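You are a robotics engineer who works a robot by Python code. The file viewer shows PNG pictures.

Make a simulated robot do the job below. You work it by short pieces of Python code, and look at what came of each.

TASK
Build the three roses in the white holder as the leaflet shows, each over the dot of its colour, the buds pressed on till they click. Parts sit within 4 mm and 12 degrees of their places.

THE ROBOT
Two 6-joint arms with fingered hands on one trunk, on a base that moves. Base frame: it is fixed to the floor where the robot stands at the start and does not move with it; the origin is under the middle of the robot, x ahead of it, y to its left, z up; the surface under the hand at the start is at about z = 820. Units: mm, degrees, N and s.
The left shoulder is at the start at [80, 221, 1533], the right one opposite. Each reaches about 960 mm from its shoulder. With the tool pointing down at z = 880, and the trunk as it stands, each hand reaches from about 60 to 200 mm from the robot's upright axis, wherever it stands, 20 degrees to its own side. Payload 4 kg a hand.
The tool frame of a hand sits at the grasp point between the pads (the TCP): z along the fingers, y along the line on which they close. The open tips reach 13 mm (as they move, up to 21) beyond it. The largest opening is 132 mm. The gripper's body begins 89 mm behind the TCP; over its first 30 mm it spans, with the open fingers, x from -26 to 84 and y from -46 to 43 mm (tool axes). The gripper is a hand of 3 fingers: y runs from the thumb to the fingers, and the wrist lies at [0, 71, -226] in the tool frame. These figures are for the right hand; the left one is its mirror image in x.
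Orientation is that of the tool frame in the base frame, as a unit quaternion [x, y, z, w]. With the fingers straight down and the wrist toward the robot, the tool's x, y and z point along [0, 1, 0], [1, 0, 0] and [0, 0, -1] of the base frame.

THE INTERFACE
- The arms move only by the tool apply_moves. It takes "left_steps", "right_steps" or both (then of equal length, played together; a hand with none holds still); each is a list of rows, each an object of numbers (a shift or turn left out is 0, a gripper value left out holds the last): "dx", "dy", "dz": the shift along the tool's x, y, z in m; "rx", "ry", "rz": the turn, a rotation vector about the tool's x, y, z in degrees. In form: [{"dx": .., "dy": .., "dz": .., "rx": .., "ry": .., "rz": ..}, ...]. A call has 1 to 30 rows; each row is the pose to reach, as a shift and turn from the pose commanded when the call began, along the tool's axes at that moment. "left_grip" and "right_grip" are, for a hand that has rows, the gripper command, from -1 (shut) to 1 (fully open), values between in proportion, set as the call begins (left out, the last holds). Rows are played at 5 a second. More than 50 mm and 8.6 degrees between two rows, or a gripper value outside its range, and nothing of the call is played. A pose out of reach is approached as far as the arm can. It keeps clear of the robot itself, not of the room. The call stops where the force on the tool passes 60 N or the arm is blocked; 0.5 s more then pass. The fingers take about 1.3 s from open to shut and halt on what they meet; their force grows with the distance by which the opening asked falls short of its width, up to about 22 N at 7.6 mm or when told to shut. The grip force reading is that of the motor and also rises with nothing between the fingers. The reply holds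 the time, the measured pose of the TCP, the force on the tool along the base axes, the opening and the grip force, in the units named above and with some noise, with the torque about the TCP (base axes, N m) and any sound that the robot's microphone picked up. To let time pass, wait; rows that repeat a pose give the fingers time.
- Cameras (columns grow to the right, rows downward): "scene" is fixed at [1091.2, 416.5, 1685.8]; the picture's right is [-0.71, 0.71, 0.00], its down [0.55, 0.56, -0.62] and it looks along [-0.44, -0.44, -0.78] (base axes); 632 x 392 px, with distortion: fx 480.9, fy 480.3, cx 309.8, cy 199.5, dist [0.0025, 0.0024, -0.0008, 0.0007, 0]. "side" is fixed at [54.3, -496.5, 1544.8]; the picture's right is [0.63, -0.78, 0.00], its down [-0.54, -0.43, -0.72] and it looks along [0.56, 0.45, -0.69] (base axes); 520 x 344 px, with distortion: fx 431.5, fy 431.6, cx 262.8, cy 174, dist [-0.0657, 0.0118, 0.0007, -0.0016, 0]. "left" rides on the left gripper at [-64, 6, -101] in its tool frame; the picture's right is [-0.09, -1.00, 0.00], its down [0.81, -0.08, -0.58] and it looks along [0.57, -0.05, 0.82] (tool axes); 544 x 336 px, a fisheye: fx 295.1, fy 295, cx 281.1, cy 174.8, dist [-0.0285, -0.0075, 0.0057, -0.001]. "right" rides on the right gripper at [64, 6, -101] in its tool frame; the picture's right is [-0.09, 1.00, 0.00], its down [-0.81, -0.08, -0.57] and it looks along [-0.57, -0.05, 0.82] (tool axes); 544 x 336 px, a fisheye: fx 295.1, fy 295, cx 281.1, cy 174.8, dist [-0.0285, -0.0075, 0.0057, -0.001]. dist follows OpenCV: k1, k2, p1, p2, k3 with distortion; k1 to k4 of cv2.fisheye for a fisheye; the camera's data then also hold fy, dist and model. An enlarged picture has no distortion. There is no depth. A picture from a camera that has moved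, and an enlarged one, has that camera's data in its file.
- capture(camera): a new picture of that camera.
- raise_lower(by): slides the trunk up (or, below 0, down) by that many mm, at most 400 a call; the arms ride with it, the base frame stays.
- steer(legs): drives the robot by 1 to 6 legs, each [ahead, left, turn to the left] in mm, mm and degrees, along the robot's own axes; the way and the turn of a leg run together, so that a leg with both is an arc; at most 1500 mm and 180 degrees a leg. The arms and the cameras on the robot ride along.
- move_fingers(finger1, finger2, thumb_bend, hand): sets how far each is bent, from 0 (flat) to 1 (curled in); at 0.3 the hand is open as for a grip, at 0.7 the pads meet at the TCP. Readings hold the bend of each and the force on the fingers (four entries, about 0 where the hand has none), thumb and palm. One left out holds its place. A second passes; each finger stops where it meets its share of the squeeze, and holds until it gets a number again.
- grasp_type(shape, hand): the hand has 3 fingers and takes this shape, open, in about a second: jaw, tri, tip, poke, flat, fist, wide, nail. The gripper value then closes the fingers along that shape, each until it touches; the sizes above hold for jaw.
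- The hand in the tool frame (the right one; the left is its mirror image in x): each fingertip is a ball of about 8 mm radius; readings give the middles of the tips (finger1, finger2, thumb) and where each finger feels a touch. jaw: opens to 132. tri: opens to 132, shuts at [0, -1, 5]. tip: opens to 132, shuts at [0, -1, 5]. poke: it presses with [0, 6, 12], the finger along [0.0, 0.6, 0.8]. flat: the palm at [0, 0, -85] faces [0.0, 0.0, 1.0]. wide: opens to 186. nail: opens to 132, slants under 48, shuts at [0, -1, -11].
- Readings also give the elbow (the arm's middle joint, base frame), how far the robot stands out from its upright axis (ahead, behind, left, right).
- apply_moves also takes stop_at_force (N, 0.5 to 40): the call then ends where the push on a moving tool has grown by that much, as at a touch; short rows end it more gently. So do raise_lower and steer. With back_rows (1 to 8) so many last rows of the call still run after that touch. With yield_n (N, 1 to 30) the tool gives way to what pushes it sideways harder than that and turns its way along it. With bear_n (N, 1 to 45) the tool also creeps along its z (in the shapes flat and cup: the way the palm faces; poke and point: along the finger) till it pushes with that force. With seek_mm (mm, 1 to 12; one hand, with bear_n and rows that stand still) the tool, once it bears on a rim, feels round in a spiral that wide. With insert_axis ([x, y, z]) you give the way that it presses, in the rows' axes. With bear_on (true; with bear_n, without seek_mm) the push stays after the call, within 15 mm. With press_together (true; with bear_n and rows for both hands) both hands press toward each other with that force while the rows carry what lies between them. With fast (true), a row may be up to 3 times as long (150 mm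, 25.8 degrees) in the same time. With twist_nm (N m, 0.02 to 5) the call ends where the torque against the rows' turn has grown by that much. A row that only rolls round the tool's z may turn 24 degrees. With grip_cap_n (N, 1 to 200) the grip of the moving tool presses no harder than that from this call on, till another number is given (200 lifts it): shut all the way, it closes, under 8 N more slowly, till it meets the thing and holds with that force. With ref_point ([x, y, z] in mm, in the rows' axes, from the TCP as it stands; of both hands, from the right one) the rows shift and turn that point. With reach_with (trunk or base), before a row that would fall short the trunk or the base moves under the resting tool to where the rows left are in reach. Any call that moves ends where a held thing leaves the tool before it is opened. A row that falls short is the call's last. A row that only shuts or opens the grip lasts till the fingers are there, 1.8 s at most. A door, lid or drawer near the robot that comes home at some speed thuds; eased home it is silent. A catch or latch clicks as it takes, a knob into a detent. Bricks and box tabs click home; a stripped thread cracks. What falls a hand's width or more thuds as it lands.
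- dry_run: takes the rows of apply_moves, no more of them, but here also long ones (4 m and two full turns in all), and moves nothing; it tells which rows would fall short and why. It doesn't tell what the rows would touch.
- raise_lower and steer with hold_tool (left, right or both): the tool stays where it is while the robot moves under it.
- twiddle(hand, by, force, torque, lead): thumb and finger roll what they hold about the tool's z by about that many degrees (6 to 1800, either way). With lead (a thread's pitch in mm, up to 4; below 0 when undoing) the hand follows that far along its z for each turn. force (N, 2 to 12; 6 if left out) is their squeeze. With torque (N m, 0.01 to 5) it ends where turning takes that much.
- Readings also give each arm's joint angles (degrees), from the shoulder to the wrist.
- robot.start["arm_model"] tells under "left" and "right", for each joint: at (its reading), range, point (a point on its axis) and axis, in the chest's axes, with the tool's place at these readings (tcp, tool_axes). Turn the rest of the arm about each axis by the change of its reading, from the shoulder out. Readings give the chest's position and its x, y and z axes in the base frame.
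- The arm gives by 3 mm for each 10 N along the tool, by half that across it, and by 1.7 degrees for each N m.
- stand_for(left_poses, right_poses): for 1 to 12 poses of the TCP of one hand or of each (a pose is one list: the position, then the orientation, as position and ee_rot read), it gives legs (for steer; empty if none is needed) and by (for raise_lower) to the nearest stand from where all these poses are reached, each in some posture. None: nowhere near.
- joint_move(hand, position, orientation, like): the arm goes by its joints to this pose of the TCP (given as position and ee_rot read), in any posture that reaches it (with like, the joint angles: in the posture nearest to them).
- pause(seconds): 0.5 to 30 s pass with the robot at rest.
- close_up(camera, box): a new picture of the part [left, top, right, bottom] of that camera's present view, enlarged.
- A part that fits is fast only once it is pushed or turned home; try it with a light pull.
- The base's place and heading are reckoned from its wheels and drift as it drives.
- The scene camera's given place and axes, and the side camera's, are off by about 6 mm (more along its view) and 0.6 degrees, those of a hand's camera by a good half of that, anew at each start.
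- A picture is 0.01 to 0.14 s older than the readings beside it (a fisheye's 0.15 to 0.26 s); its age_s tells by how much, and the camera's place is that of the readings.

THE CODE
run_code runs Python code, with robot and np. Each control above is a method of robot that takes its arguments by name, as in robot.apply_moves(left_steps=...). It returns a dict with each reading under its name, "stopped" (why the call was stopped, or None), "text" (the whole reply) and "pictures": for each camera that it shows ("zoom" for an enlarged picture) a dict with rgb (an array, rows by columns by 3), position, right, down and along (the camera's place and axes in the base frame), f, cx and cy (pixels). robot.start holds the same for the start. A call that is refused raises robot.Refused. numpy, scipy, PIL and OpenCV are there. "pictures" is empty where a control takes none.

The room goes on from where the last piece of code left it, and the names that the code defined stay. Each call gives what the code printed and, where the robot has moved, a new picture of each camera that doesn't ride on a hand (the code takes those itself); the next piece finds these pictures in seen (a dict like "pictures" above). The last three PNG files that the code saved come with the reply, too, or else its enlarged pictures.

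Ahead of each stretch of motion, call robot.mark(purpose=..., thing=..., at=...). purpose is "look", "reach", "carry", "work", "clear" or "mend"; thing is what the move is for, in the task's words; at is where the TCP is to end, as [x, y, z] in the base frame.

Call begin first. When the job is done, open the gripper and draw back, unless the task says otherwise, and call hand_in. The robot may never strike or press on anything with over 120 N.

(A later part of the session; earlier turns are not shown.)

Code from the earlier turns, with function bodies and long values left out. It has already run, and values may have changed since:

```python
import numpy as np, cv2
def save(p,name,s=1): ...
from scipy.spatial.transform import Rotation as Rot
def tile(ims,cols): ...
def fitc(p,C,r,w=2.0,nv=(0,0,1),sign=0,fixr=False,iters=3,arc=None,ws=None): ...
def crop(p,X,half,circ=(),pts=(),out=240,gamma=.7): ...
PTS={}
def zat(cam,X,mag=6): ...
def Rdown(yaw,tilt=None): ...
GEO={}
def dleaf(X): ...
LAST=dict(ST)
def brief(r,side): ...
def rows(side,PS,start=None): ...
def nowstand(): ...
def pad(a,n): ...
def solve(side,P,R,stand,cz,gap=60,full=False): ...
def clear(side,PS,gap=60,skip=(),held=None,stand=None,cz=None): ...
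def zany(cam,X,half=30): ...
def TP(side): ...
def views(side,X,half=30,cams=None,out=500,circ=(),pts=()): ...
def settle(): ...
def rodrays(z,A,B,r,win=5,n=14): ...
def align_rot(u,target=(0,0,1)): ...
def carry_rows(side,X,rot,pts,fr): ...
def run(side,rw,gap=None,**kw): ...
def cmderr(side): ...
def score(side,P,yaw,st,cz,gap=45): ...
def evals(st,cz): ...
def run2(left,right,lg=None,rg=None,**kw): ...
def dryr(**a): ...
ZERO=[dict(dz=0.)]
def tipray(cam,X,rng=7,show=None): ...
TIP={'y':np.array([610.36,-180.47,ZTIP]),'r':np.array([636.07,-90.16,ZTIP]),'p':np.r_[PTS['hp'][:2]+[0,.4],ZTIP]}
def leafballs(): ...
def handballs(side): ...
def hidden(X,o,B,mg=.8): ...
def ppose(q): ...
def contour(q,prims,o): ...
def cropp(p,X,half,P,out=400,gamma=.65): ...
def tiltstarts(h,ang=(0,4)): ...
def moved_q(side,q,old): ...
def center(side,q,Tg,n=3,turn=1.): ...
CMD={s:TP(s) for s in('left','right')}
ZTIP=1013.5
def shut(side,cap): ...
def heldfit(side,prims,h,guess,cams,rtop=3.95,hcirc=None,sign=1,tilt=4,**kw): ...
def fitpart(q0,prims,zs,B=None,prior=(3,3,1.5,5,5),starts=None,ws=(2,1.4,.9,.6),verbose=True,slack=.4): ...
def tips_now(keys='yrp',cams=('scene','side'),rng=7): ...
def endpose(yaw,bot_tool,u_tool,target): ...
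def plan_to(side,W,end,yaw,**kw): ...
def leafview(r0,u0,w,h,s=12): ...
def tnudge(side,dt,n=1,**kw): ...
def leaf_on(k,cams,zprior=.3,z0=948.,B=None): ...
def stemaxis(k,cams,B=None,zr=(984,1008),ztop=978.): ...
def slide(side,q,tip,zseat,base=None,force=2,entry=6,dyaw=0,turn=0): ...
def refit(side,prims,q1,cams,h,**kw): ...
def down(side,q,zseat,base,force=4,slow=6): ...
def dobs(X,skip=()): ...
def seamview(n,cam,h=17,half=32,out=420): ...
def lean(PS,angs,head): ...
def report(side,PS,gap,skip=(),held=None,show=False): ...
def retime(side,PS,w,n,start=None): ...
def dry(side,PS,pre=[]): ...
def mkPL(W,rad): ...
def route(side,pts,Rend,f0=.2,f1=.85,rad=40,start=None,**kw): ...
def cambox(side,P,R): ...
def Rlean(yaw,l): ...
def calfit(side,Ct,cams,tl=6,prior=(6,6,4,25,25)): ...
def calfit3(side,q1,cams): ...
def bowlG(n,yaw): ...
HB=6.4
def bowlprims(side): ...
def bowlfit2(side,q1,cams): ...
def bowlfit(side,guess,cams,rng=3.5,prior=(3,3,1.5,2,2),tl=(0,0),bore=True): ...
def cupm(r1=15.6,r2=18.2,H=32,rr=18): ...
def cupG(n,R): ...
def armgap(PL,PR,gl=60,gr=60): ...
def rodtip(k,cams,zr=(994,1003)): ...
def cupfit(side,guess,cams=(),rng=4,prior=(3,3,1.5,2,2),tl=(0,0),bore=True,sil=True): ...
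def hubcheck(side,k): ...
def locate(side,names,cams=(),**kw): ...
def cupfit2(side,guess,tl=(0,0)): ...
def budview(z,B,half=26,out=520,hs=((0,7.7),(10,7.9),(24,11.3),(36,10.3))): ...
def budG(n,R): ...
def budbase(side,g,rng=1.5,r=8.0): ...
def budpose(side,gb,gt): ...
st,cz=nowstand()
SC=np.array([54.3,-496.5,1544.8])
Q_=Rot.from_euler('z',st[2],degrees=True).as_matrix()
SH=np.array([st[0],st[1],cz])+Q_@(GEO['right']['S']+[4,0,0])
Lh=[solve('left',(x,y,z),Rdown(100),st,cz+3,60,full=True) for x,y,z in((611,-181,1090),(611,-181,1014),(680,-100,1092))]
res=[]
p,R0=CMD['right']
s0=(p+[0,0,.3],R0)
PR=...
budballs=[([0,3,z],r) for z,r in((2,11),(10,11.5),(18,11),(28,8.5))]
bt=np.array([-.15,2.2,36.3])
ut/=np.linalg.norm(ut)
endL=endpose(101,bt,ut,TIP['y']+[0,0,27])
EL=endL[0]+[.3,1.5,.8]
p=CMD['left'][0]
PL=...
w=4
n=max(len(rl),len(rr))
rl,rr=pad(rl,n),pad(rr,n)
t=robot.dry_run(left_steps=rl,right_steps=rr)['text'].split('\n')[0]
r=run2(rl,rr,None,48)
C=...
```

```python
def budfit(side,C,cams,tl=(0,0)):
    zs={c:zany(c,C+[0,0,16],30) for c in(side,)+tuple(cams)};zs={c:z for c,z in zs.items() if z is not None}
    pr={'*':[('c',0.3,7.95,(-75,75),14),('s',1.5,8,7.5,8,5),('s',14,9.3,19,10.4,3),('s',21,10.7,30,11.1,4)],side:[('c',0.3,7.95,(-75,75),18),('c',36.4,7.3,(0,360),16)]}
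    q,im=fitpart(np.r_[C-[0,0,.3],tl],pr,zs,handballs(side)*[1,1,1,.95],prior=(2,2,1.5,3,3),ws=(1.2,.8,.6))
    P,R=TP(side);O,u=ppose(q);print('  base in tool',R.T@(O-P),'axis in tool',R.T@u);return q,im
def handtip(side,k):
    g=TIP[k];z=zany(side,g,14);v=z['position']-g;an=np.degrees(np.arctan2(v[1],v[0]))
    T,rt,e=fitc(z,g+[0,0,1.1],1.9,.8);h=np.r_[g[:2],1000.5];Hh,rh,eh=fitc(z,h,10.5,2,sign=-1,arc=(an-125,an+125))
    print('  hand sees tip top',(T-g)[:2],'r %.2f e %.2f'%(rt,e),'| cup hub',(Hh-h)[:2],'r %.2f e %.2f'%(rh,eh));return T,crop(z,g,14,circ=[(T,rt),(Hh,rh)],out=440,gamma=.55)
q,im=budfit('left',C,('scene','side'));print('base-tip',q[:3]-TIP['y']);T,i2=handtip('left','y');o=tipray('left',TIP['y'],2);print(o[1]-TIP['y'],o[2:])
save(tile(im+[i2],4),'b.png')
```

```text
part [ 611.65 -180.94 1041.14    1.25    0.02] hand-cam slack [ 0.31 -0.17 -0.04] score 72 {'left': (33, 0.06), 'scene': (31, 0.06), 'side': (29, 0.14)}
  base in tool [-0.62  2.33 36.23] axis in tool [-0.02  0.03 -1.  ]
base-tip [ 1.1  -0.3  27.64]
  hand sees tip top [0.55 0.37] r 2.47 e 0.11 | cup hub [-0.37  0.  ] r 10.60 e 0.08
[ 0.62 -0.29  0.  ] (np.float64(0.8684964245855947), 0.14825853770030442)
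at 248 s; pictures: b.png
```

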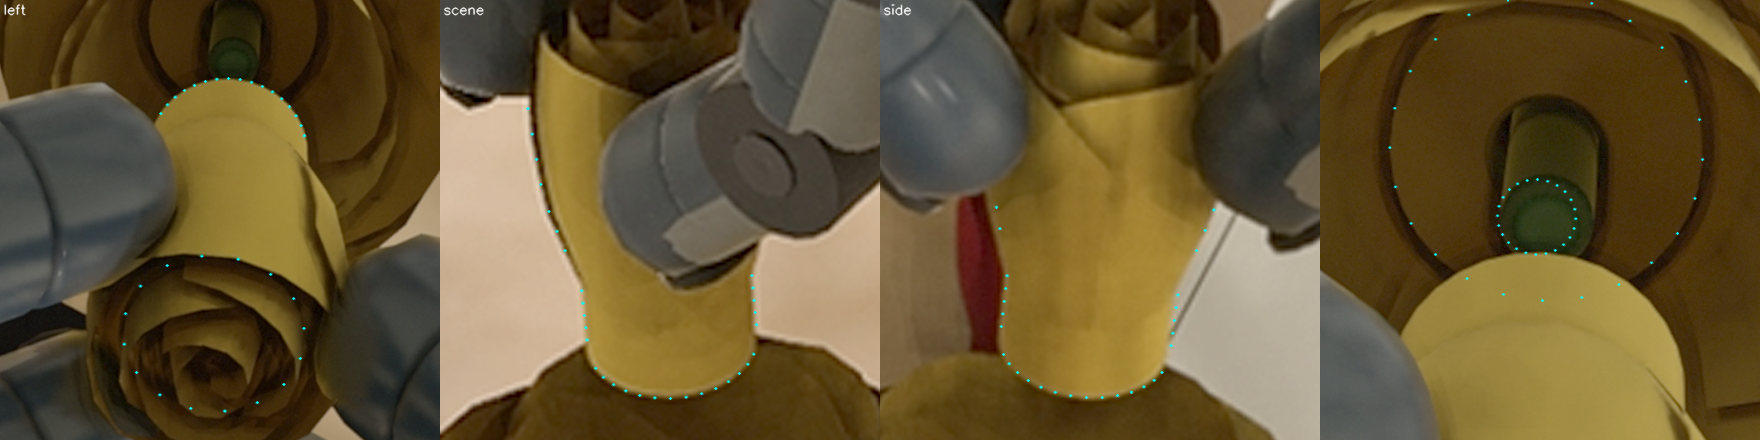

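```python
robot.mark(purpose='carry',thing='yellow bud onto the yellow stem',at=[610.6,-184.,1042.])
old=TP('left');rl=slide_rows('left',q,TIP['y'],1005.7,base=np.r_[PTS['hy'][:2]+[-.3,.4],1003],entry=6)
r=run('left',rl,stop_at_force=3.5);settle();brief(LAST|{'stopped':None},'left')
ims=locate('left',['hy','hr'],cams=('scene',),which=(0,1));q1=moved_q('left',q,old);print('base by hand motion',q1[:3]-np.r_[PTS['hy'][:2],0])
P,R=TP('left');C,T,im=budpose('left',(-.6,2.2,36.),(1.,3.3,0))
save(tile([im]+views('left',TIP['y']+[0,0,15],36,('scene','side'),out=600,circ=[(q1[:3]+[0,0,36.5],10.3)]),3),'b.png')
```

```text
left t 251.0 stop: None | p [ 607.8 -183.8 1041. ] yaw 100.9 tilt 1.61 F [-0.2, -0.1, 1.7] gap 13.3 grip 4.4 ff [2.8, 2.9, 0.0, 0.0, 6.0, 0.0] q [-58.7, -19.1, 0.0, 124.2, 20.0, -72.1, 147.9] cz 1581.9
   > left_touch: [[-9.0, 11.1, 7.2], [7.6, 9.5, 7.0], [0.7, -9.6, 7.9]]
   > left joints allow a turn about the tool's z of: [70.0, -10.0]
left t 251.6 stop: None | p [ 607.8 -183.7 1041. ] yaw 100.9 tilt 1.61 F [-0.6, -0.5, 1.8] gap 13.7 grip 3.9 ff [2.5, 2.4, 0.1, 0.0, 5.2, 0.1] q [-58.7, -19.1, 0.0, 124.2, 20.0, -72.1, 147.9] cz 1581.9
   > left_mean force: [0.46, 0.5, 1.61]
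   > left_touch: [[-9.8, 11.3, 6.6], [7.1, 10.0, 5.5], [1.5, -9.7, 8.1]]
   > right_mean force: [0.31, -0.15, -0.56]
   hy [-1.48  0.18] r 18.86 e 0.03 
   hr [-1.41  0.07] r 18.82 e 0.01 
scene 0 off [-0.63 -1.13 -0.3 ] e 0.07
scene 1 off [-2.4   0.24  2.47] e 0.14
  resid ball1 scene [ 0.09 -2.61]
true [ 609.79 -184.14 1041.27] yaw 100.85 tilt 1.63 x [ 0.01 -0.05 -0.    1.24 -0.13 -0.2 ]
base by hand motion [  -1.18    0.52 1005.11]
  base in tool [-0.41  2.58 36.01] free r 8.01 e 0.02
  top in tool [ 1.51  3.   -0.01] r 7.26
at 252 s; pictures: scene, side, b.png
```

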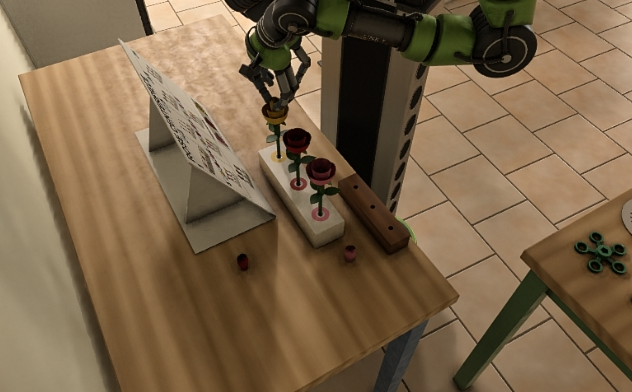

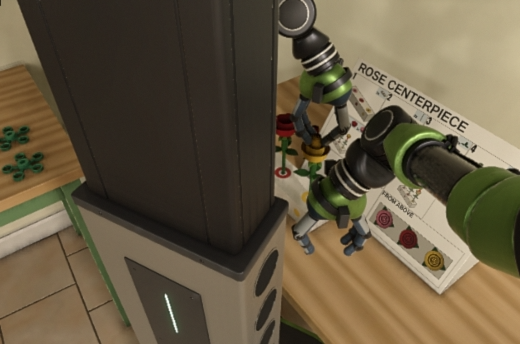

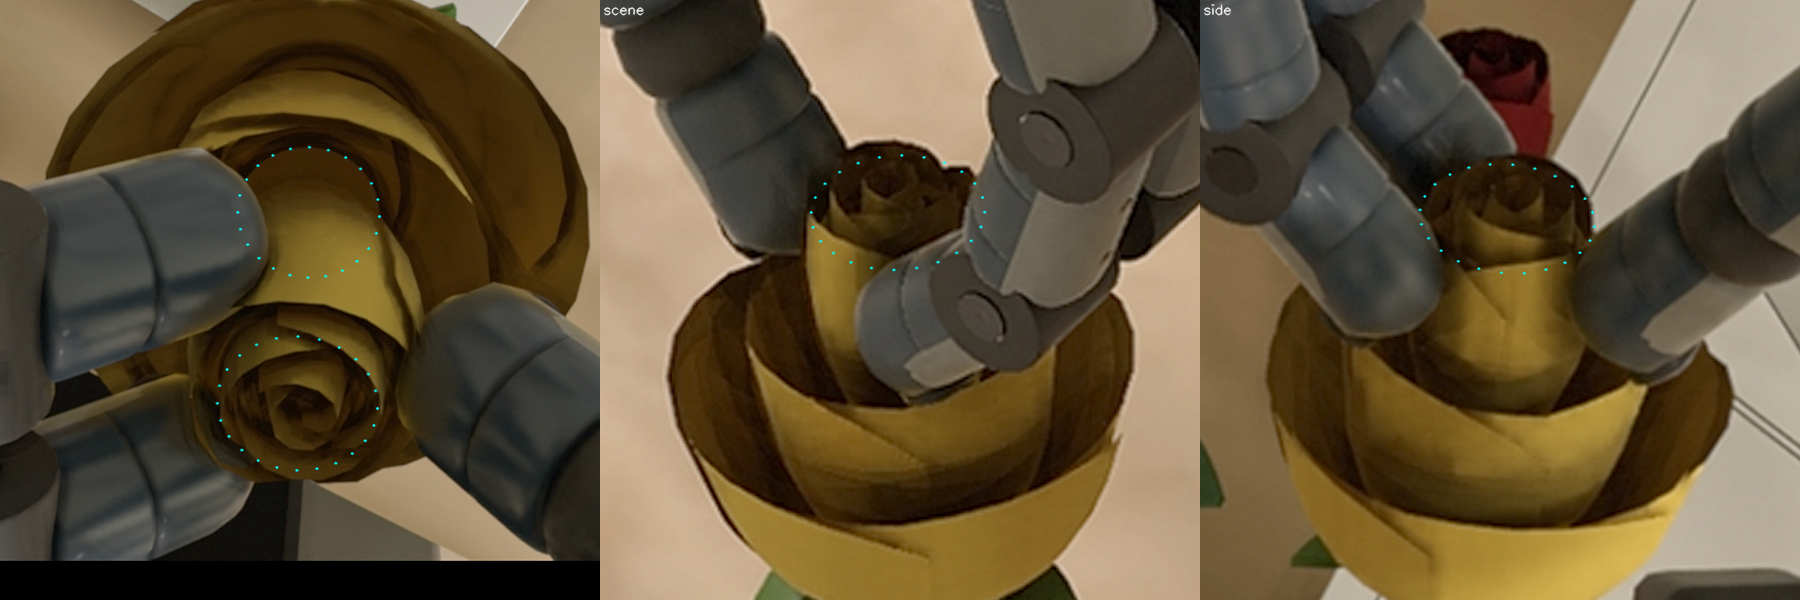

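```python
cmderr('left');p,R0=CMD['left'];R1=Rdown(101)
robot.mark(purpose='work',thing='yellow bud (press it on till it clicks)',at=[611.,-185.5,1050.])
PS=[(p+[0,0,.8],R0)]+route('left',[p+[.3,-.3,9],p+[1.,-1.2,16.5]],R1,0,1,rad=2,start=(p+[0,0,.8],R0),n=3)
run('left',rows('left',PS,start=CMD['left']),22);settle()
ims=locate('left',['hy','hr'],cams=('scene',),which=(0,))
def budtop(k,cams,z0=1040.,g=None):
    """triangulate the bud's rim"""
    g=np.r_[(TIP[k] if g is None else g)[:2],z0-36.4];zs={c:zany(c,g+[0,0,30],28) for c in cams};zs={c:z for c,z in zs.items() if z is not None}
    pr={'*':[('c',36.8,10.2,(115,245),14),('s',26,11.1,31,11,4),('c',36.6,7.3,(-70,70),8)],'left':[('c',36.4,7.3,(0,360),24),('c',36.8,10.3,(120,240),10)]}
    q,im=fitpart(np.r_[g,0,0],pr,zs,handballs('left')*[1,1,1,.95],prior=(3,3,4,1,1),ws=(2,1.2,.8,.6),starts=[np.r_[0,0,d,0,0] for d in(-2,0,2)]);return q,im
qb,im=budtop('y',('left','scene','side'));P,R=TP('left');print('bud base z',qb[2],'xy-hole',qb[:2]-PTS['hy'][:2],'top in tool',R.T@(qb[:3]+[0,0,37]-P))
save(tile(im,3),'a.png');save(tile(views('left',TIP['y']+[0,0,18],36,('left','scene','side'),out=600),3),'b.png')
```

```text
true-cmd [-0.77 -1.67 -0.83] [ 0.06 -0.07 -0.15]
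left t 253.5 stop: None | p [ 608.7 -184.8 1057.7] yaw 100.9 tilt 0.36 F [-0.2, 0.0, 0.3] gap 22.6 grip 0.0 ff [0.1, 0.0, 0.0, 0.1, 0.0, 0.0] q [-57.9, -19.2, 0.0, 126.7, 21.0, -73.5, 147.9] cz 1581.9
   > left joints allow a turn about the tool's z of: [60.0, -20.0]
   hy [-1.89 -0.27] r 18.94 e 0.05 
   hr [-1.7  -0.05] r 18.90 e 0.02 
scene 0 off [-0.95 -1.07  0.05] e 0.09
true [ 610.61 -185.39 1058.34] yaw 100.82 tilt 0.35 x [ 0.05 -0.1  -0.01  1.39 -0.03 -0.03]
part [ 610.99 -181.38 1004.34   -0.4     0.41] hand-cam slack [-0.58  0.1   0.22] score 46 {'left': (34, 0.19), 'scene': (14, 0.03), 'side': (30, 0.18)}
bud base z 1004.3404060656827 xy-hole [-0.01 -0.15] top in tool [-1.14  3.76 17.02]
at 254 s; pictures: scene, side, a.png, b.png
```

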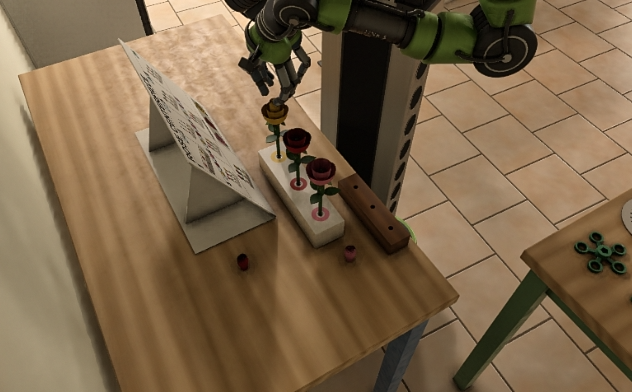

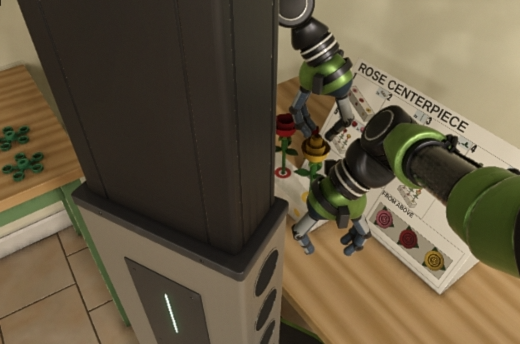

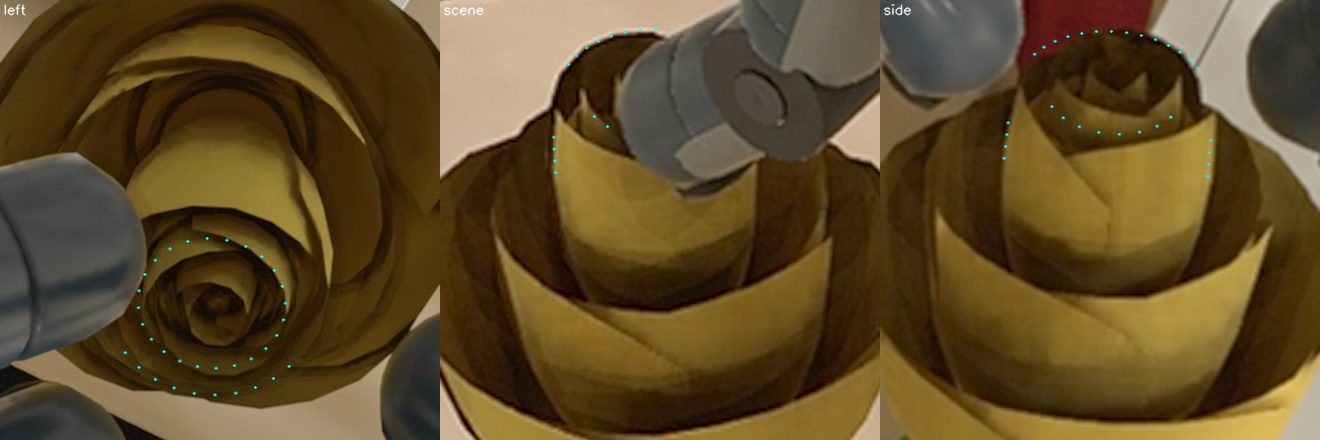

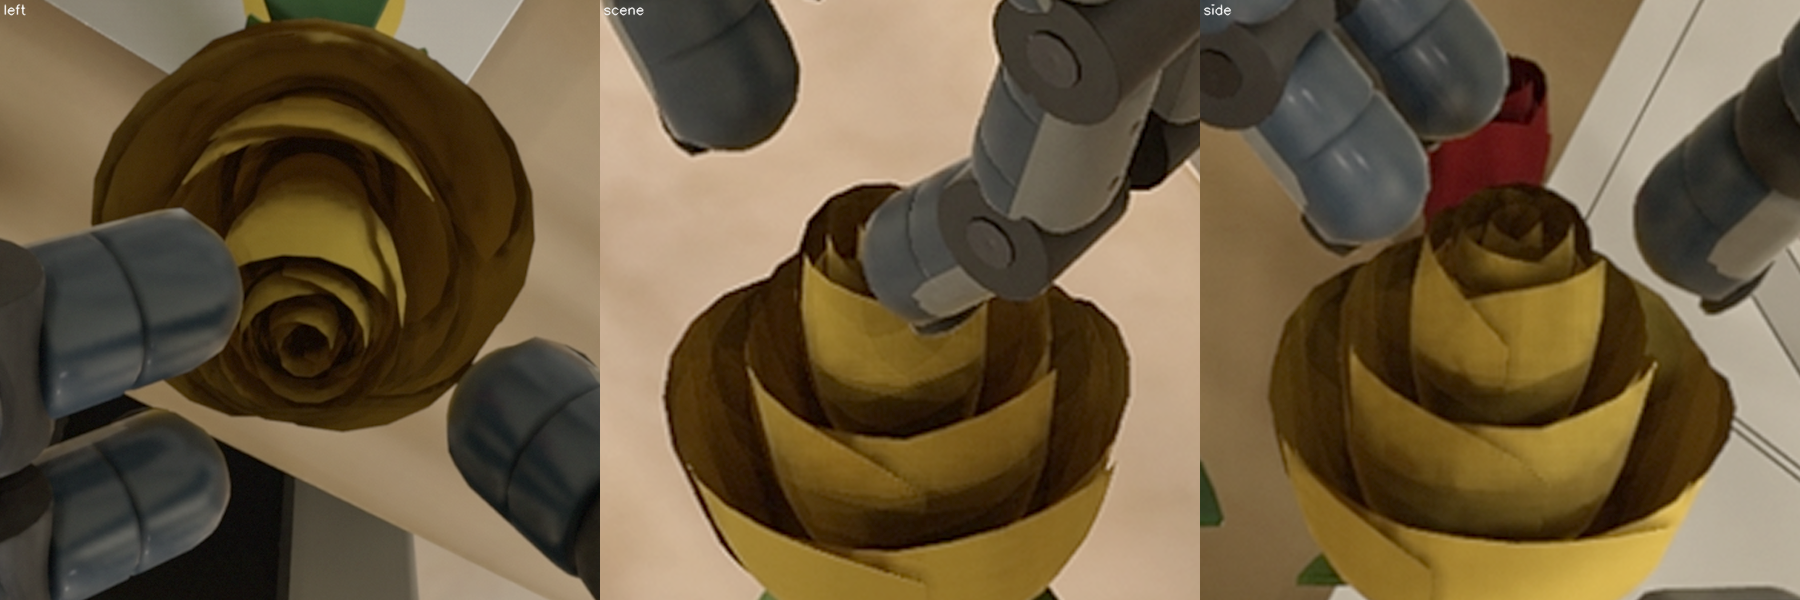

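```python
r=run('left',[dict(dx=-.0007)]*10,1.0,bear_n=15,grip_cap_n=200);print(r['left_fingertips']);print([l for l in r['text'].split('\n') if 'sound' in l.lower() or 'click' in l.lower()])
save(tile(views('left',TIP['y']+[0,0,18],36,('scene','side'),out=600),3),'b.png')
```

```text
left t 257.1 stop: None | p [ 612.8 -187.6 1050.1] yaw 100.9 tilt 0.49 F [0.3, -0.1, 16.1] gap 0.1 grip 22.1 ff [0.0, 0.1, 0.0, 0.0, 25.5, 0.1] q [-57.8, -19.4, 0.0, 125.6, 21.3, -71.7, 147.0] cz 1583.5
   > left_mean force: [-0.14, -0.57, 11.84]
   > left_touch: [-, -, [0.1, 0.6, 5.7]]
   > right_mean force: [0.06, 0.16, 0.14]
   > left joints allow a turn about the tool's z of: [70.0, -20.0]
   > heard: snap
[[-11.5, 1.8, 2.6], [12.6, 3.0, 2.5], [0.2, -1.1, 1.1]]
[]
at 257 s; pictures: scene, side, b.png
```

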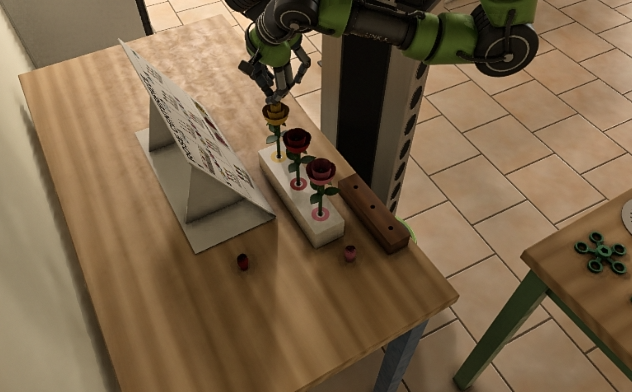

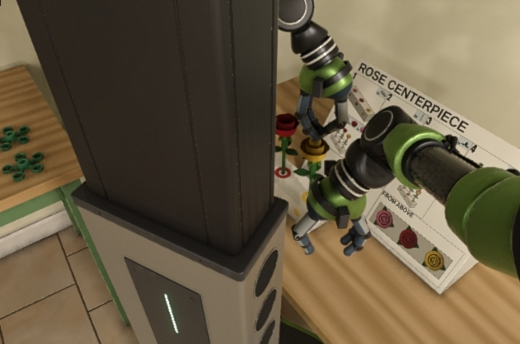

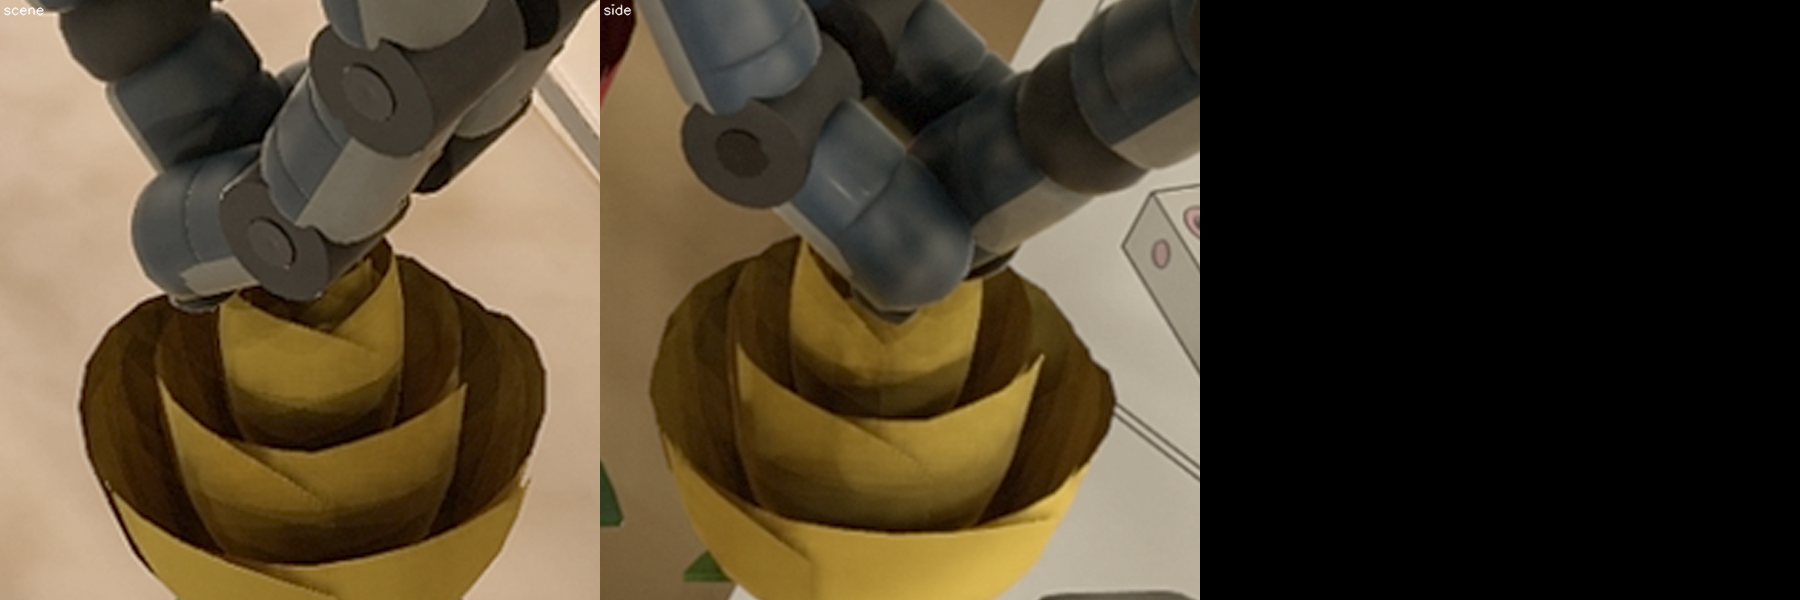

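```python
run('left',[dict(dz=-.003),dict(dz=-.007),dict(dz=-.011)]);settle();CMD['left']=None
ims=locate('left',['hy','hr'],cams=('scene',),which=(0,));cmderr('left');print(LAST['left_fingertips'])
qb,im=budtop('y',('scene','side'),1037.5);print('bud base z',qb[2],'xy-hole',qb[:2]-PTS['hy'][:2])
save(tile(im,3),'a.png');save(tile(views('left',TIP['y']+[0,0,10],45,('left','scene','side'),out=600,circ=[(np.r_[PTS['hy'][:2],1016],28.5)]),3),'b.png')
```

```text
left t 258.1 stop: None | p [ 608.9 -184.5 1055.4] yaw 100.9 tilt 0.16 F [-0.1, 0.6, 0.1] gap 0.1 grip 22.1 ff [0.0, 0.0, 0.2, 0.0, 0.1, 0.0] q [-57.9, -19.4, 0.0, 126.5, 21.0, -72.9, 147.6] cz 1582.7
   > left joints allow a turn about the tool's z of: [70.0, -20.0]
   hy [-0.76 -0.25] r 18.84 e 0.15 REJECTED
   hr [-0.82 -0.32] r 18.89 e 0.02 
scene 0 off [-0.66 -0.02  0.59] e 0.08
true [ 610.89 -184.94 1055.85] yaw 100.81 tilt 0.12 x [ 0.02 -0.03 -0.02  0.62  0.27 -0.2 ]
true-cmd [0. 0. 0.] [0. 0. 0.]
[[-11.5, 1.8, 2.6], [12.6, 3.0, 2.5], [0.1, -1.5, 0.9]]
part [ 610.77 -179.41 1000.24    0.08   -0.02] hand-cam slack [0. 0. 0.] score 14 {'scene': (17, 0.22), 'side': (14, 0.17)}
bud base z 1000.2437106166766 xy-hole [-0.23  1.82]
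at 259 s; pictures: scene, side, a.png, b.png
```

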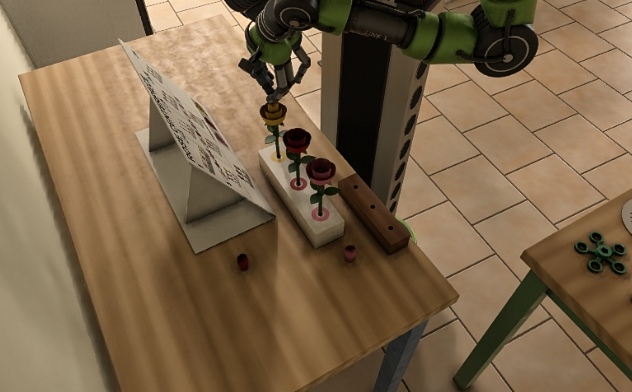

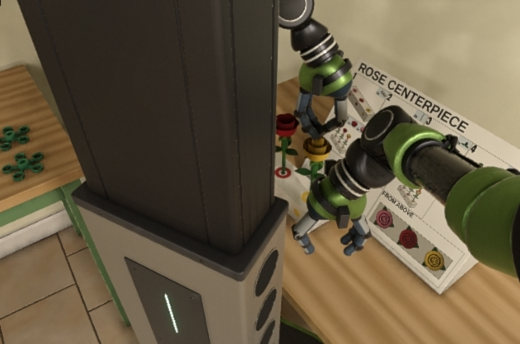

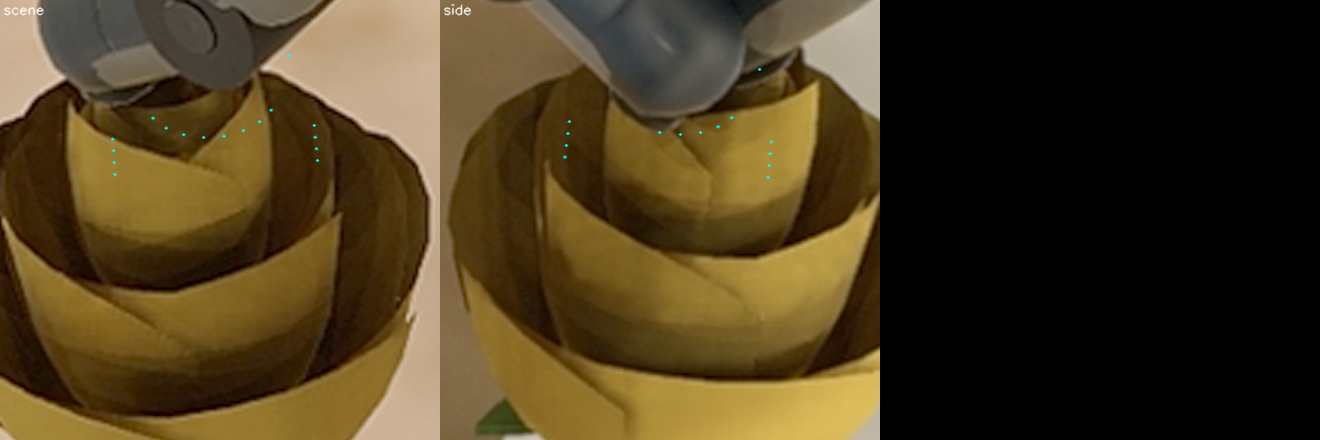

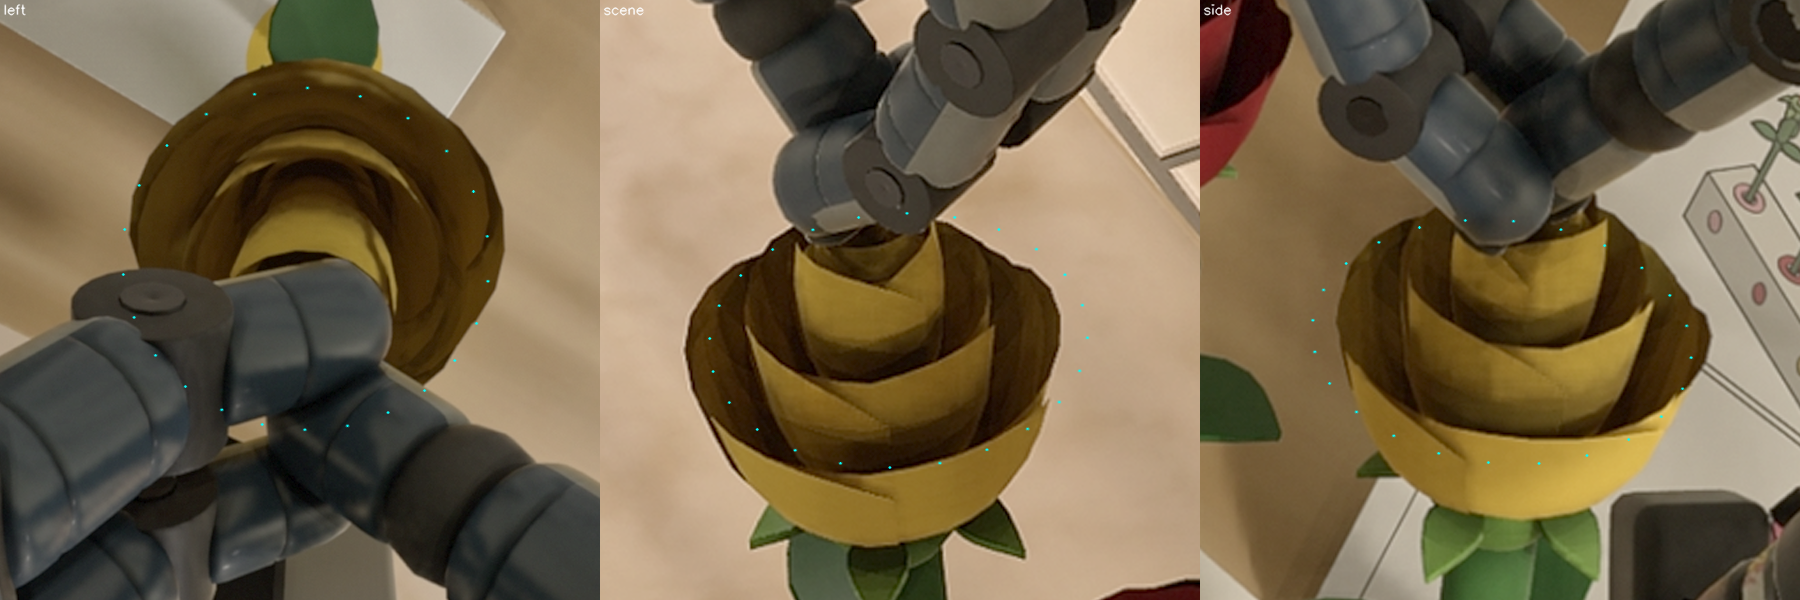

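```python
HEAD={'*':[('s',6,19.0,12,23.3,4),('s',14,24.3,22,27.2,4),('c',27.3,28.2,(105,255),16),('c',2.5,15.,(-60,60),0)][:3],'left':[('c',27.3,28.3,(-110,110),26)]}
def headfit(k,cams,g=(0,0),B=None):
    H=PTS['h'+k];q0=np.r_[H[:2]+g,988.6,np.degrees(np.array(g)/150)];zs={c:zany(c,q0[:3]+[0,0,18],40) for c in cams};zs={c:z for c,z in zs.items() if z is not None}
    q,im=fitpart(q0,HEAD,zs,B,prior=(4,4,.3,.3,.3),ws=(2.5,1.6,1.,.8));print('  head-hole',(q[:2]-H[:2]));return q,im
qh,im=headfit('y',('left','scene','side'),(4,-1.2),handballs('left'));save(tile(im,3),'a.png')
print(HB,[ (c,fitc(zat(c,qh[:3]+[0,0,3]),qh[:3]+[0,0,3],14.5,2.5,arc=(np.degrees(np.arctan2(*(zat(c,qh[:3])['position']-qh[:3])[1::-1]))-45,np.degrees(np.arctan2(*(zat(c,qh[:3])['position']-qh[:3])[1::-1]))+45))[1:]) for c in()])
```

```text
part [ 614.77 -181.28  988.6     1.5    -0.48] hand-cam slack [-0.51 -0.19  0.23] score 30 {'left': (25, 0.22), 'scene': (29, 0.3), 'side': (27, 0.42)}
  head-hole [ 3.77 -0.05]
6.4 []
at 259 s; pictures: a.png
```

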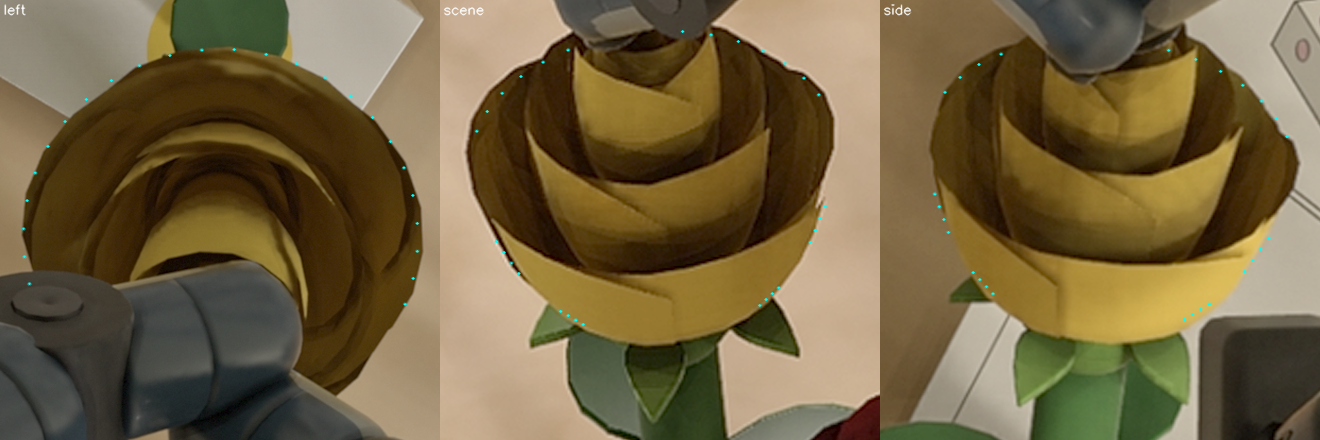

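```python
def tobowl(k,off,yaw=101):
    p,R0=CMD['left'];R1=Rdown(yaw);G=np.r_[PTS['h'+k][:2]+off,1012.8]-R1@[0,1.,0];s0=(p+[0,0,1.5],R0)
    PS=[(p+[0,0,1.2],R0),s0]+route('left',[np.r_[G[:2],p[2]-14],G],R1,0,.6,rad=6,start=s0,acc=6,v1=4)
    print([P.round(1).tolist() for P,R in PS]);print(clear('left',PS[-2:],68,skip=('r'+k,'r'+k+'c')))
    robot.mark(purpose='work',thing={'y':'yellow','r':'red','p':'pink'}[k]+' rose (light pull to check the bud, stand it upright)',at=[float(v) for v in G])
    return run('left',rows('left',PS,start=CMD['left']),68)
r=tobowl('y',np.array([4.2,-.5]))
if not r['stopped']:
    shut('left',6);settle();brief(LAST|{'stopped':None},'left')
    locate('left',['hy','hr'],cams=('scene',),which=(0,));cmderr('left')
    qh,im=headfit('y',('left','scene','side'),(3.5,-.3),handballs('left'));save(tile(im,3),'a.png')
    Xl=np.r_[PTS['hy'][:2],945.];REF={c:zat(c,Xl) for c in('scene','side')}
    save(tile([crop(REF[c],Xl,60,out=600,pts=[Xl]) for c in REF],2),'b.png')
```

```text
[[610.9, -184.9, 1057.1], [610.9, -184.9, 1057.4], [612.1, -184.3, 1053.2], [614.5, -183.1, 1044.3], [615.4, -182.7, 1031.8], [615.4, -182.7, 1022.1], [615.4, -182.7, 1015.8], [615.4, -182.7, 1012.8]]
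[('rr_', (10, 1)), ('rrc', (17, 1)), ('rr', (33, 1)), ('leaves', (36, 1))]
left t 261.0 stop: None | p [ 614.9 -182.9 1011. ] yaw 101.5 tilt 0.11 F [-0.2, -0.3, 0.8] gap 67.3 grip 0.1 ff [0.1, 0.0, 0.0, 0.0, 0.1, 0.0] q [-56.8, -20.0, 0.0, 119.5, 22.4, -66.1, 144.2] cz 1582.8
   > left joints allow a turn about the tool's z of: [70.0, -20.0]
left t 262.5 stop: None | p [ 615.  -182.9 1010.9] yaw 101.5 tilt 0.16 F [0.2, 0.4, 0.6] gap 44.4 grip 5.6 ff [2.8, 2.6, 0.0, 0.0, 5.5, 0.0] q [-56.8, -20.0, 0.0, 119.5, 22.4, -66.1, 144.1] cz 1582.7
   > left_mean force: [-0.09, -0.34, 0.45]
   > left_touch: [[-11.0, 24.7, 4.7], [9.2, 26.5, 4.7], [-1.0, -23.6, 2.5]]
   > right_mean force: [0.0, 0.03, 0.17]
   > left joints allow a turn about the tool's z of: [70.0, -20.0]
[[-12.0, 31.1, 5.9], [12.2, 30.6, 5.7], [-0.2, -31.0, 3.5]]
left t 263.0 stop: None | p [ 614.9 -182.9 1011. ] yaw 101.5 tilt 0.11 F [-0.6, 0.0, 0.1] gap 44.4 grip 6.0 ff [2.8, 2.6, 0.0, 0.1, 5.4, 0.0] q [-56.8, -20.0, 0.0, 119.5, 22.4, -66.1, 144.1] cz 1582.8
   > left_mean force: [0.59, 0.08, -0.17]
   > left_touch: [[-11.6, 25.3, 4.3], [8.6, 26.1, 4.4], [-1.1, -24.0, 2.2]]
   > right_mean force: [0.44, -0.36, -0.07]
   hy [-1.02 -1.13] r 19.29 e 0.08 
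   hr [-0.84 -0.82] r 18.82 e 0.02 
scene 0 off [ 0.14 -0.31 -0.33] e 0.11
true [ 615.97 -182.49 1011.42] yaw 101.37 tilt 0.22 x [ 0.09 -0.08 -0.01  0.68  0.64  0.04]
true-cmd [ 0.58  0.22 -1.38] [ 0.2  -0.09  0.37]
part [ 614.98 -181.3   988.63    1.34   -0.03] hand-cam slack [0.01 0.05 0.01] score 25 {'left': (25, 0.22), 'scene': (19, 0.37), 'side': (28, 0.32)}
  head-hole [ 3.98 -0.07]
at 263 s; pictures: scene, side, a.png, b.png
```

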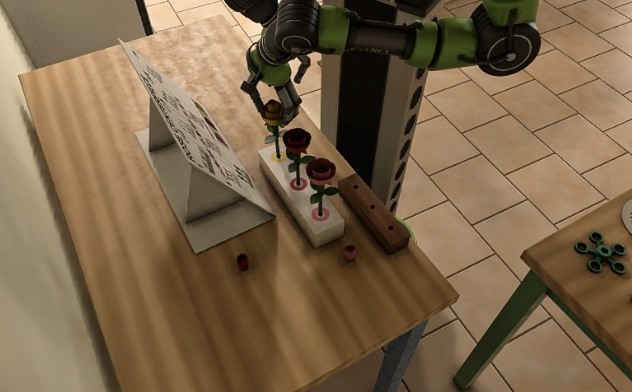

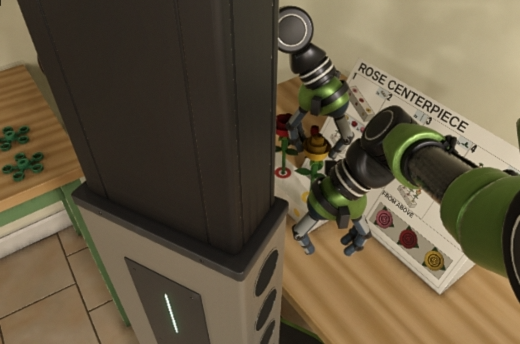

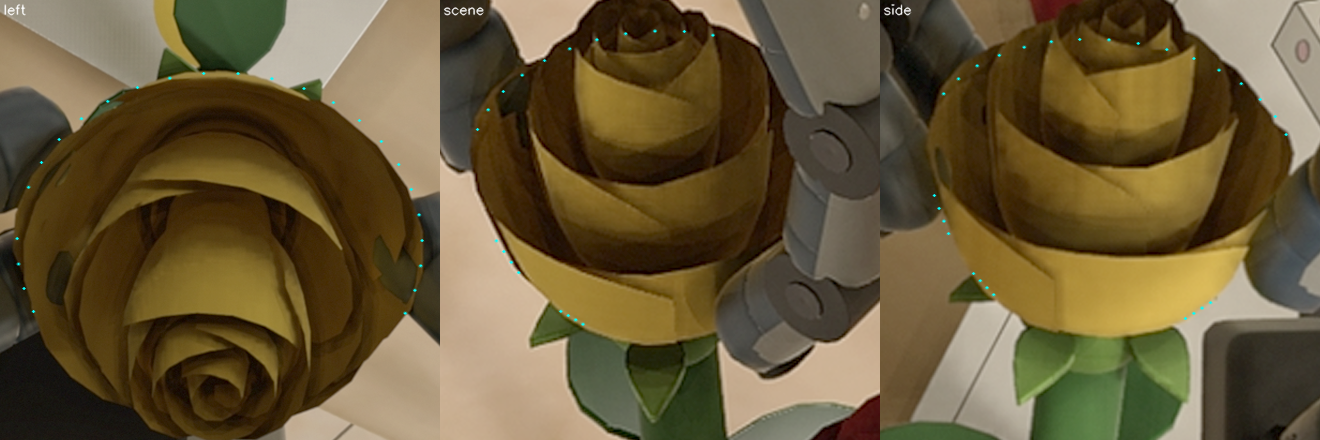

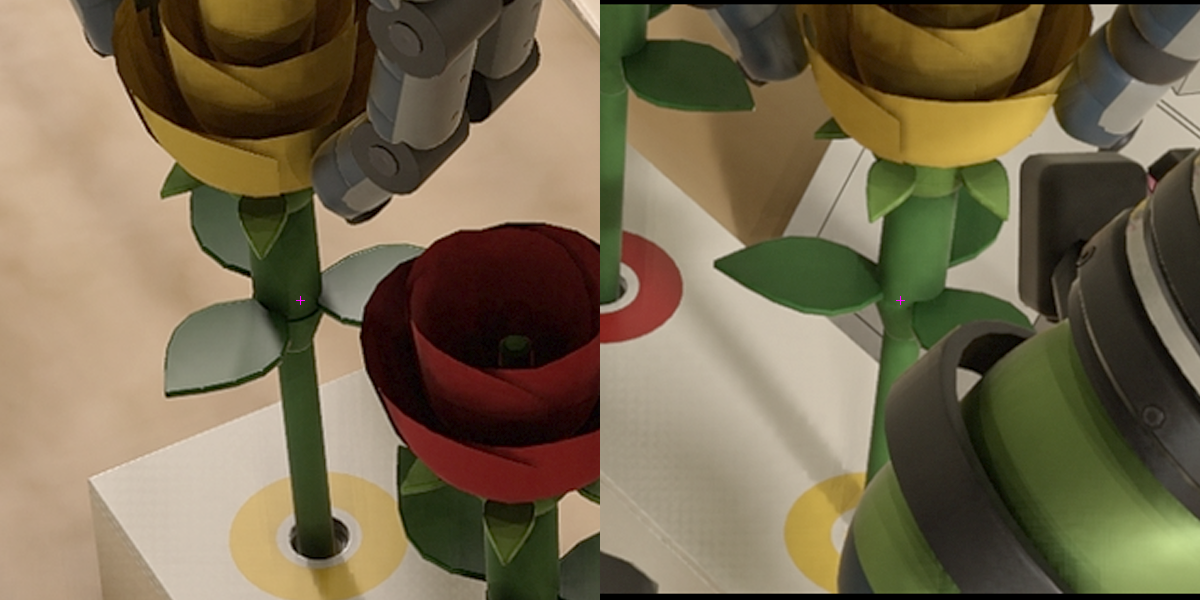

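```python
def pull(k,qh,h=3.5):
    O,u=ppose(qh);Tg=np.r_[PTS['h'+k][:2],O[2]+h];e=Tg-O;u=np.r_[-e[:2]/150,1.];fr=np.array([.35,.75,1.])
    return run('left',carry_rows('left',O,align_rot(u),[O+e*f for f in fr],fr),stop_at_force=4)
def shiftof(A,B,X,half=14):
    """picture shift (mm, right/up) of the patch around X between two zooms"""
    a=crop(A,X,half,out=200,gamma=1).astype(np.float32);b=crop(B,X,half*1.6,out=320,gamma=1).astype(np.float32)
    m=cv2.matchTemplate(b,a,cv2.TM_CCOEFF_NORMED);_,v,_,(i,j)=cv2.minMaxLoc(m);s=half*2/200;return round((i-60)*s,2),round(-(j-60)*s,2),round(v,2)
r=pull('y',qh);settle();brief(LAST|{'stopped':None},'left')
locate('left',['hy','hr'],cams=('scene',),which=(0,))
NEW={c:zat(c,Xl) for c in REF}
for c in REF: print(c,'leaves moved (right, up)',shiftof(REF[c],NEW[c],Xl+[2.5,0,5],11))
save(tile([crop(NEW[c],Xl,60,out=600,pts=[Xl]) for c in REF],2),'b.png')
```

```text
left t 264.0 stop: None | p [ 610.3 -180.8 1015.7] yaw 101.4 tilt 1.38 F [0.3, 0.7, 0.4] gap 44.4 grip 5.8 ff [2.9, 2.7, 0.0, 0.1, 5.5, 0.0] q [-58.4, -21.0, 0.0, 120.8, 20.6, -65.1, 145.4] cz 1582.8
   > left_touch: [[-10.6, 24.6, 4.7], [8.8, 25.6, 3.8], [-0.8, -23.2, 1.8]]
   > left joints allow a turn about the tool's z of: [70.0, -20.0]
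left t 264.5 stop: None | p [ 610.2 -180.9 1015.7] yaw 101.5 tilt 1.38 F [0.8, 0.6, 0.2] gap 44.4 grip 5.9 ff [2.7, 2.7, 0.0, 0.1, 5.4, 0.0] q [-58.4, -21.0, 0.0, 120.8, 20.6, -65.1, 145.4] cz 1582.8
   > left_mean force: [0.12, 0.01, -0.35]
   > left_touch: [[-11.4, 24.9, 4.0], [9.5, 26.1, 3.0], [-1.2, -23.8, 1.9]]
   > right_mean force: [0.09, 0.06, -0.3]
   hy [-2.57 -0.54] r 19.52 e 0.10 REJECTED
   hr [-0.63  0.5 ] r 18.92 e 0.01 
scene 0 off [-0.12 -0.4  -0.17] e 0.07
true [ 611.76 -182.37 1016.35] yaw 101.37 tilt 1.34 x [-0.03 -0.05 -0.03  0.37 -0.35  0.01]
scene leaves moved (right, up) (1.87, 3.85, 0.98)
side leaves moved (right, up) (-1.32, 1.32, 0.98)
at 265 s; pictures: scene, side, b.png
```

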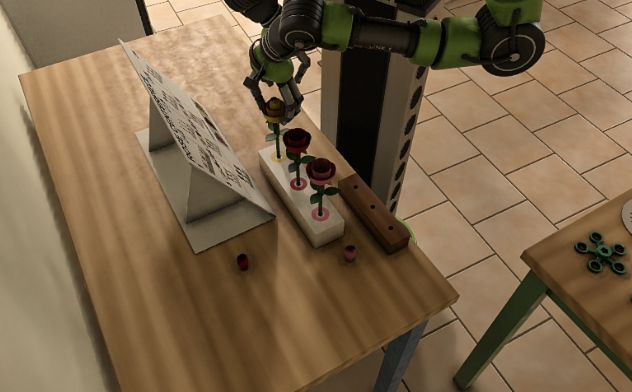

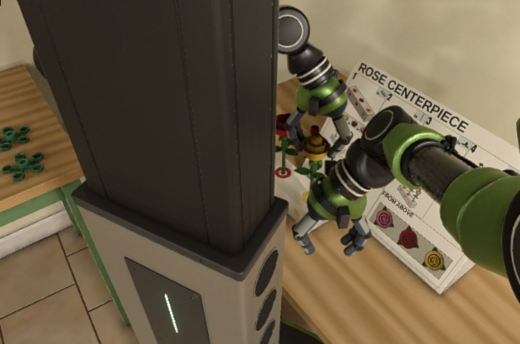

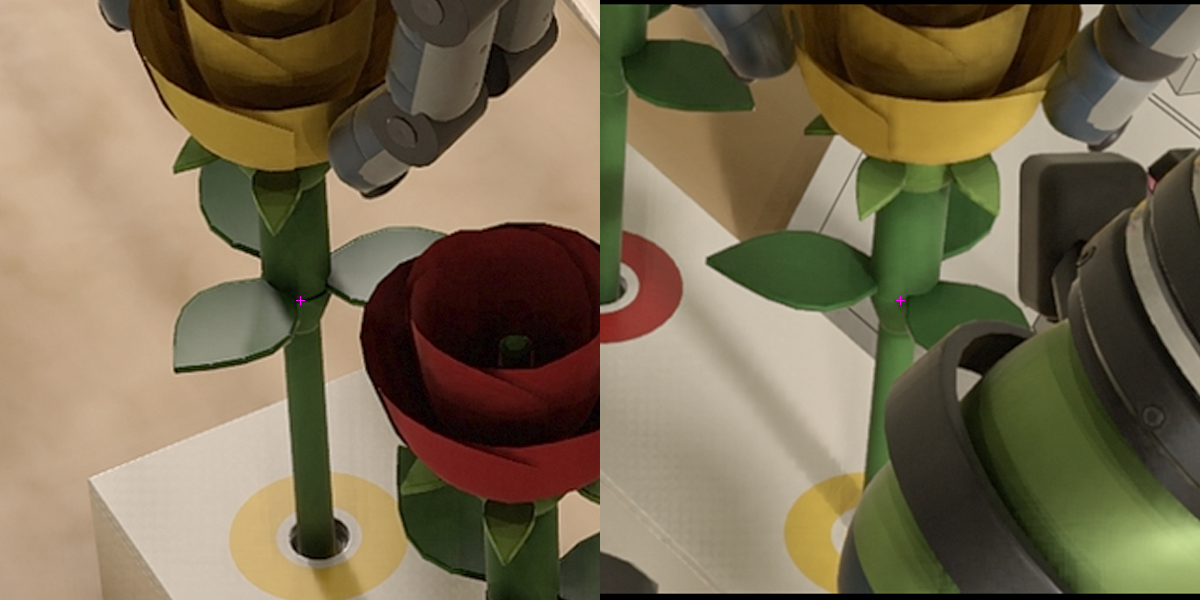

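```python
def lowstem(k,cams,zr=(888,928),off=(0,0)):
    H=PTS['h'+k];g=lambda z:np.r_[H[:2]+np.array(off)*(z-855)/150,z];out={}
    for c in cams:
        z=zany(c,g(np.mean(zr)),32)
        if z is None: continue
        RS=rodrays(z,g(zr[0]),g(zr[1]),3.9,2.2,14)
        if len(RS)<4: continue
        e=np.cross([0,0,1.],RS[0][1]);e/=np.linalg.norm(e);s=[];zz=[]
        for o,d,zc,_ in RS:
            t=(np.r_[H[:2],zc]-o)@d;s.append((o+d*t-np.r_[H[:2],zc])@e);zz.append(zc)
        s,zz=np.array(s),np.array(zz);m=np.abs(s-np.median(s))<1;b,a=np.polyfit(zz[m]-905,s[m],1);out[c]=(e[:2],a,b);print('  ',c,'dir',e[:2],'offset at z905 %.2f slope %.2f deg'%(a,np.degrees(b)),m.sum())
    return out
lowstem('y',('scene','side'))
def headfit2(k,cams,g,z,B):
    H=PTS['h'+k];q0=np.r_[H[:2]+g,z,0,0];zs={c:zany(c,q0[:3]+[0,0,18],40) for c in cams};zs={c:z for c,z in zs.items() if z is not None}
    q,im=fitpart(q0,HEAD,zs,B,prior=(4,4,1,.5,.5),ws=(2.,1.4,1.,.8));print('  head-hole',(q[:2]-H[:2]));return q,im
qh2,im=headfit2('y',('left','scene','side'),np.zeros(2),993.4,handballs('left'))
def calyxoff(k,cams,z=977.7):
    g=np.r_[PTS['h'+k][:2],z-12]
    for c in cams:
        zz=zat(c,g);RS=rodrays(zz,g-[0,0,8],g+[0,0,3],6.7,2.,8)
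        if RS:
            e=np.cross([0,0,1.],RS[0][1]);e/=np.linalg.norm(e);print('  tube',c,e[:2],np.round([(o+d*((np.r_[g[:2],zc]-o)@d)-np.r_[g[:2],zc])@e for o,d,zc,_ in RS],2))
calyxoff('y',('scene','side'),981)
save(tile(im,3),'a.png')
```

```text
scene dir [ 0.77 -0.63] offset at z905 0.35 slope -0.39 deg 14
part [ 610.58 -181.46  993.1     0.02    0.13] hand-cam slack [-0.09  0.09  0.03] score 26 {'left': (24, 0.28), 'scene': (19, 0.37), 'side': (28, 0.42)}
  head-hole [-0.42 -0.23]
  tube scene [ 0.77 -0.63] [ 0.1   0.02  0.1   0.    0.12  0.27 -0.2   0.02]
  tube side [-0.5   0.87] [-0.52 -0.4  -0.42 -0.45 -0.45]
at 265 s; pictures: a.png
```

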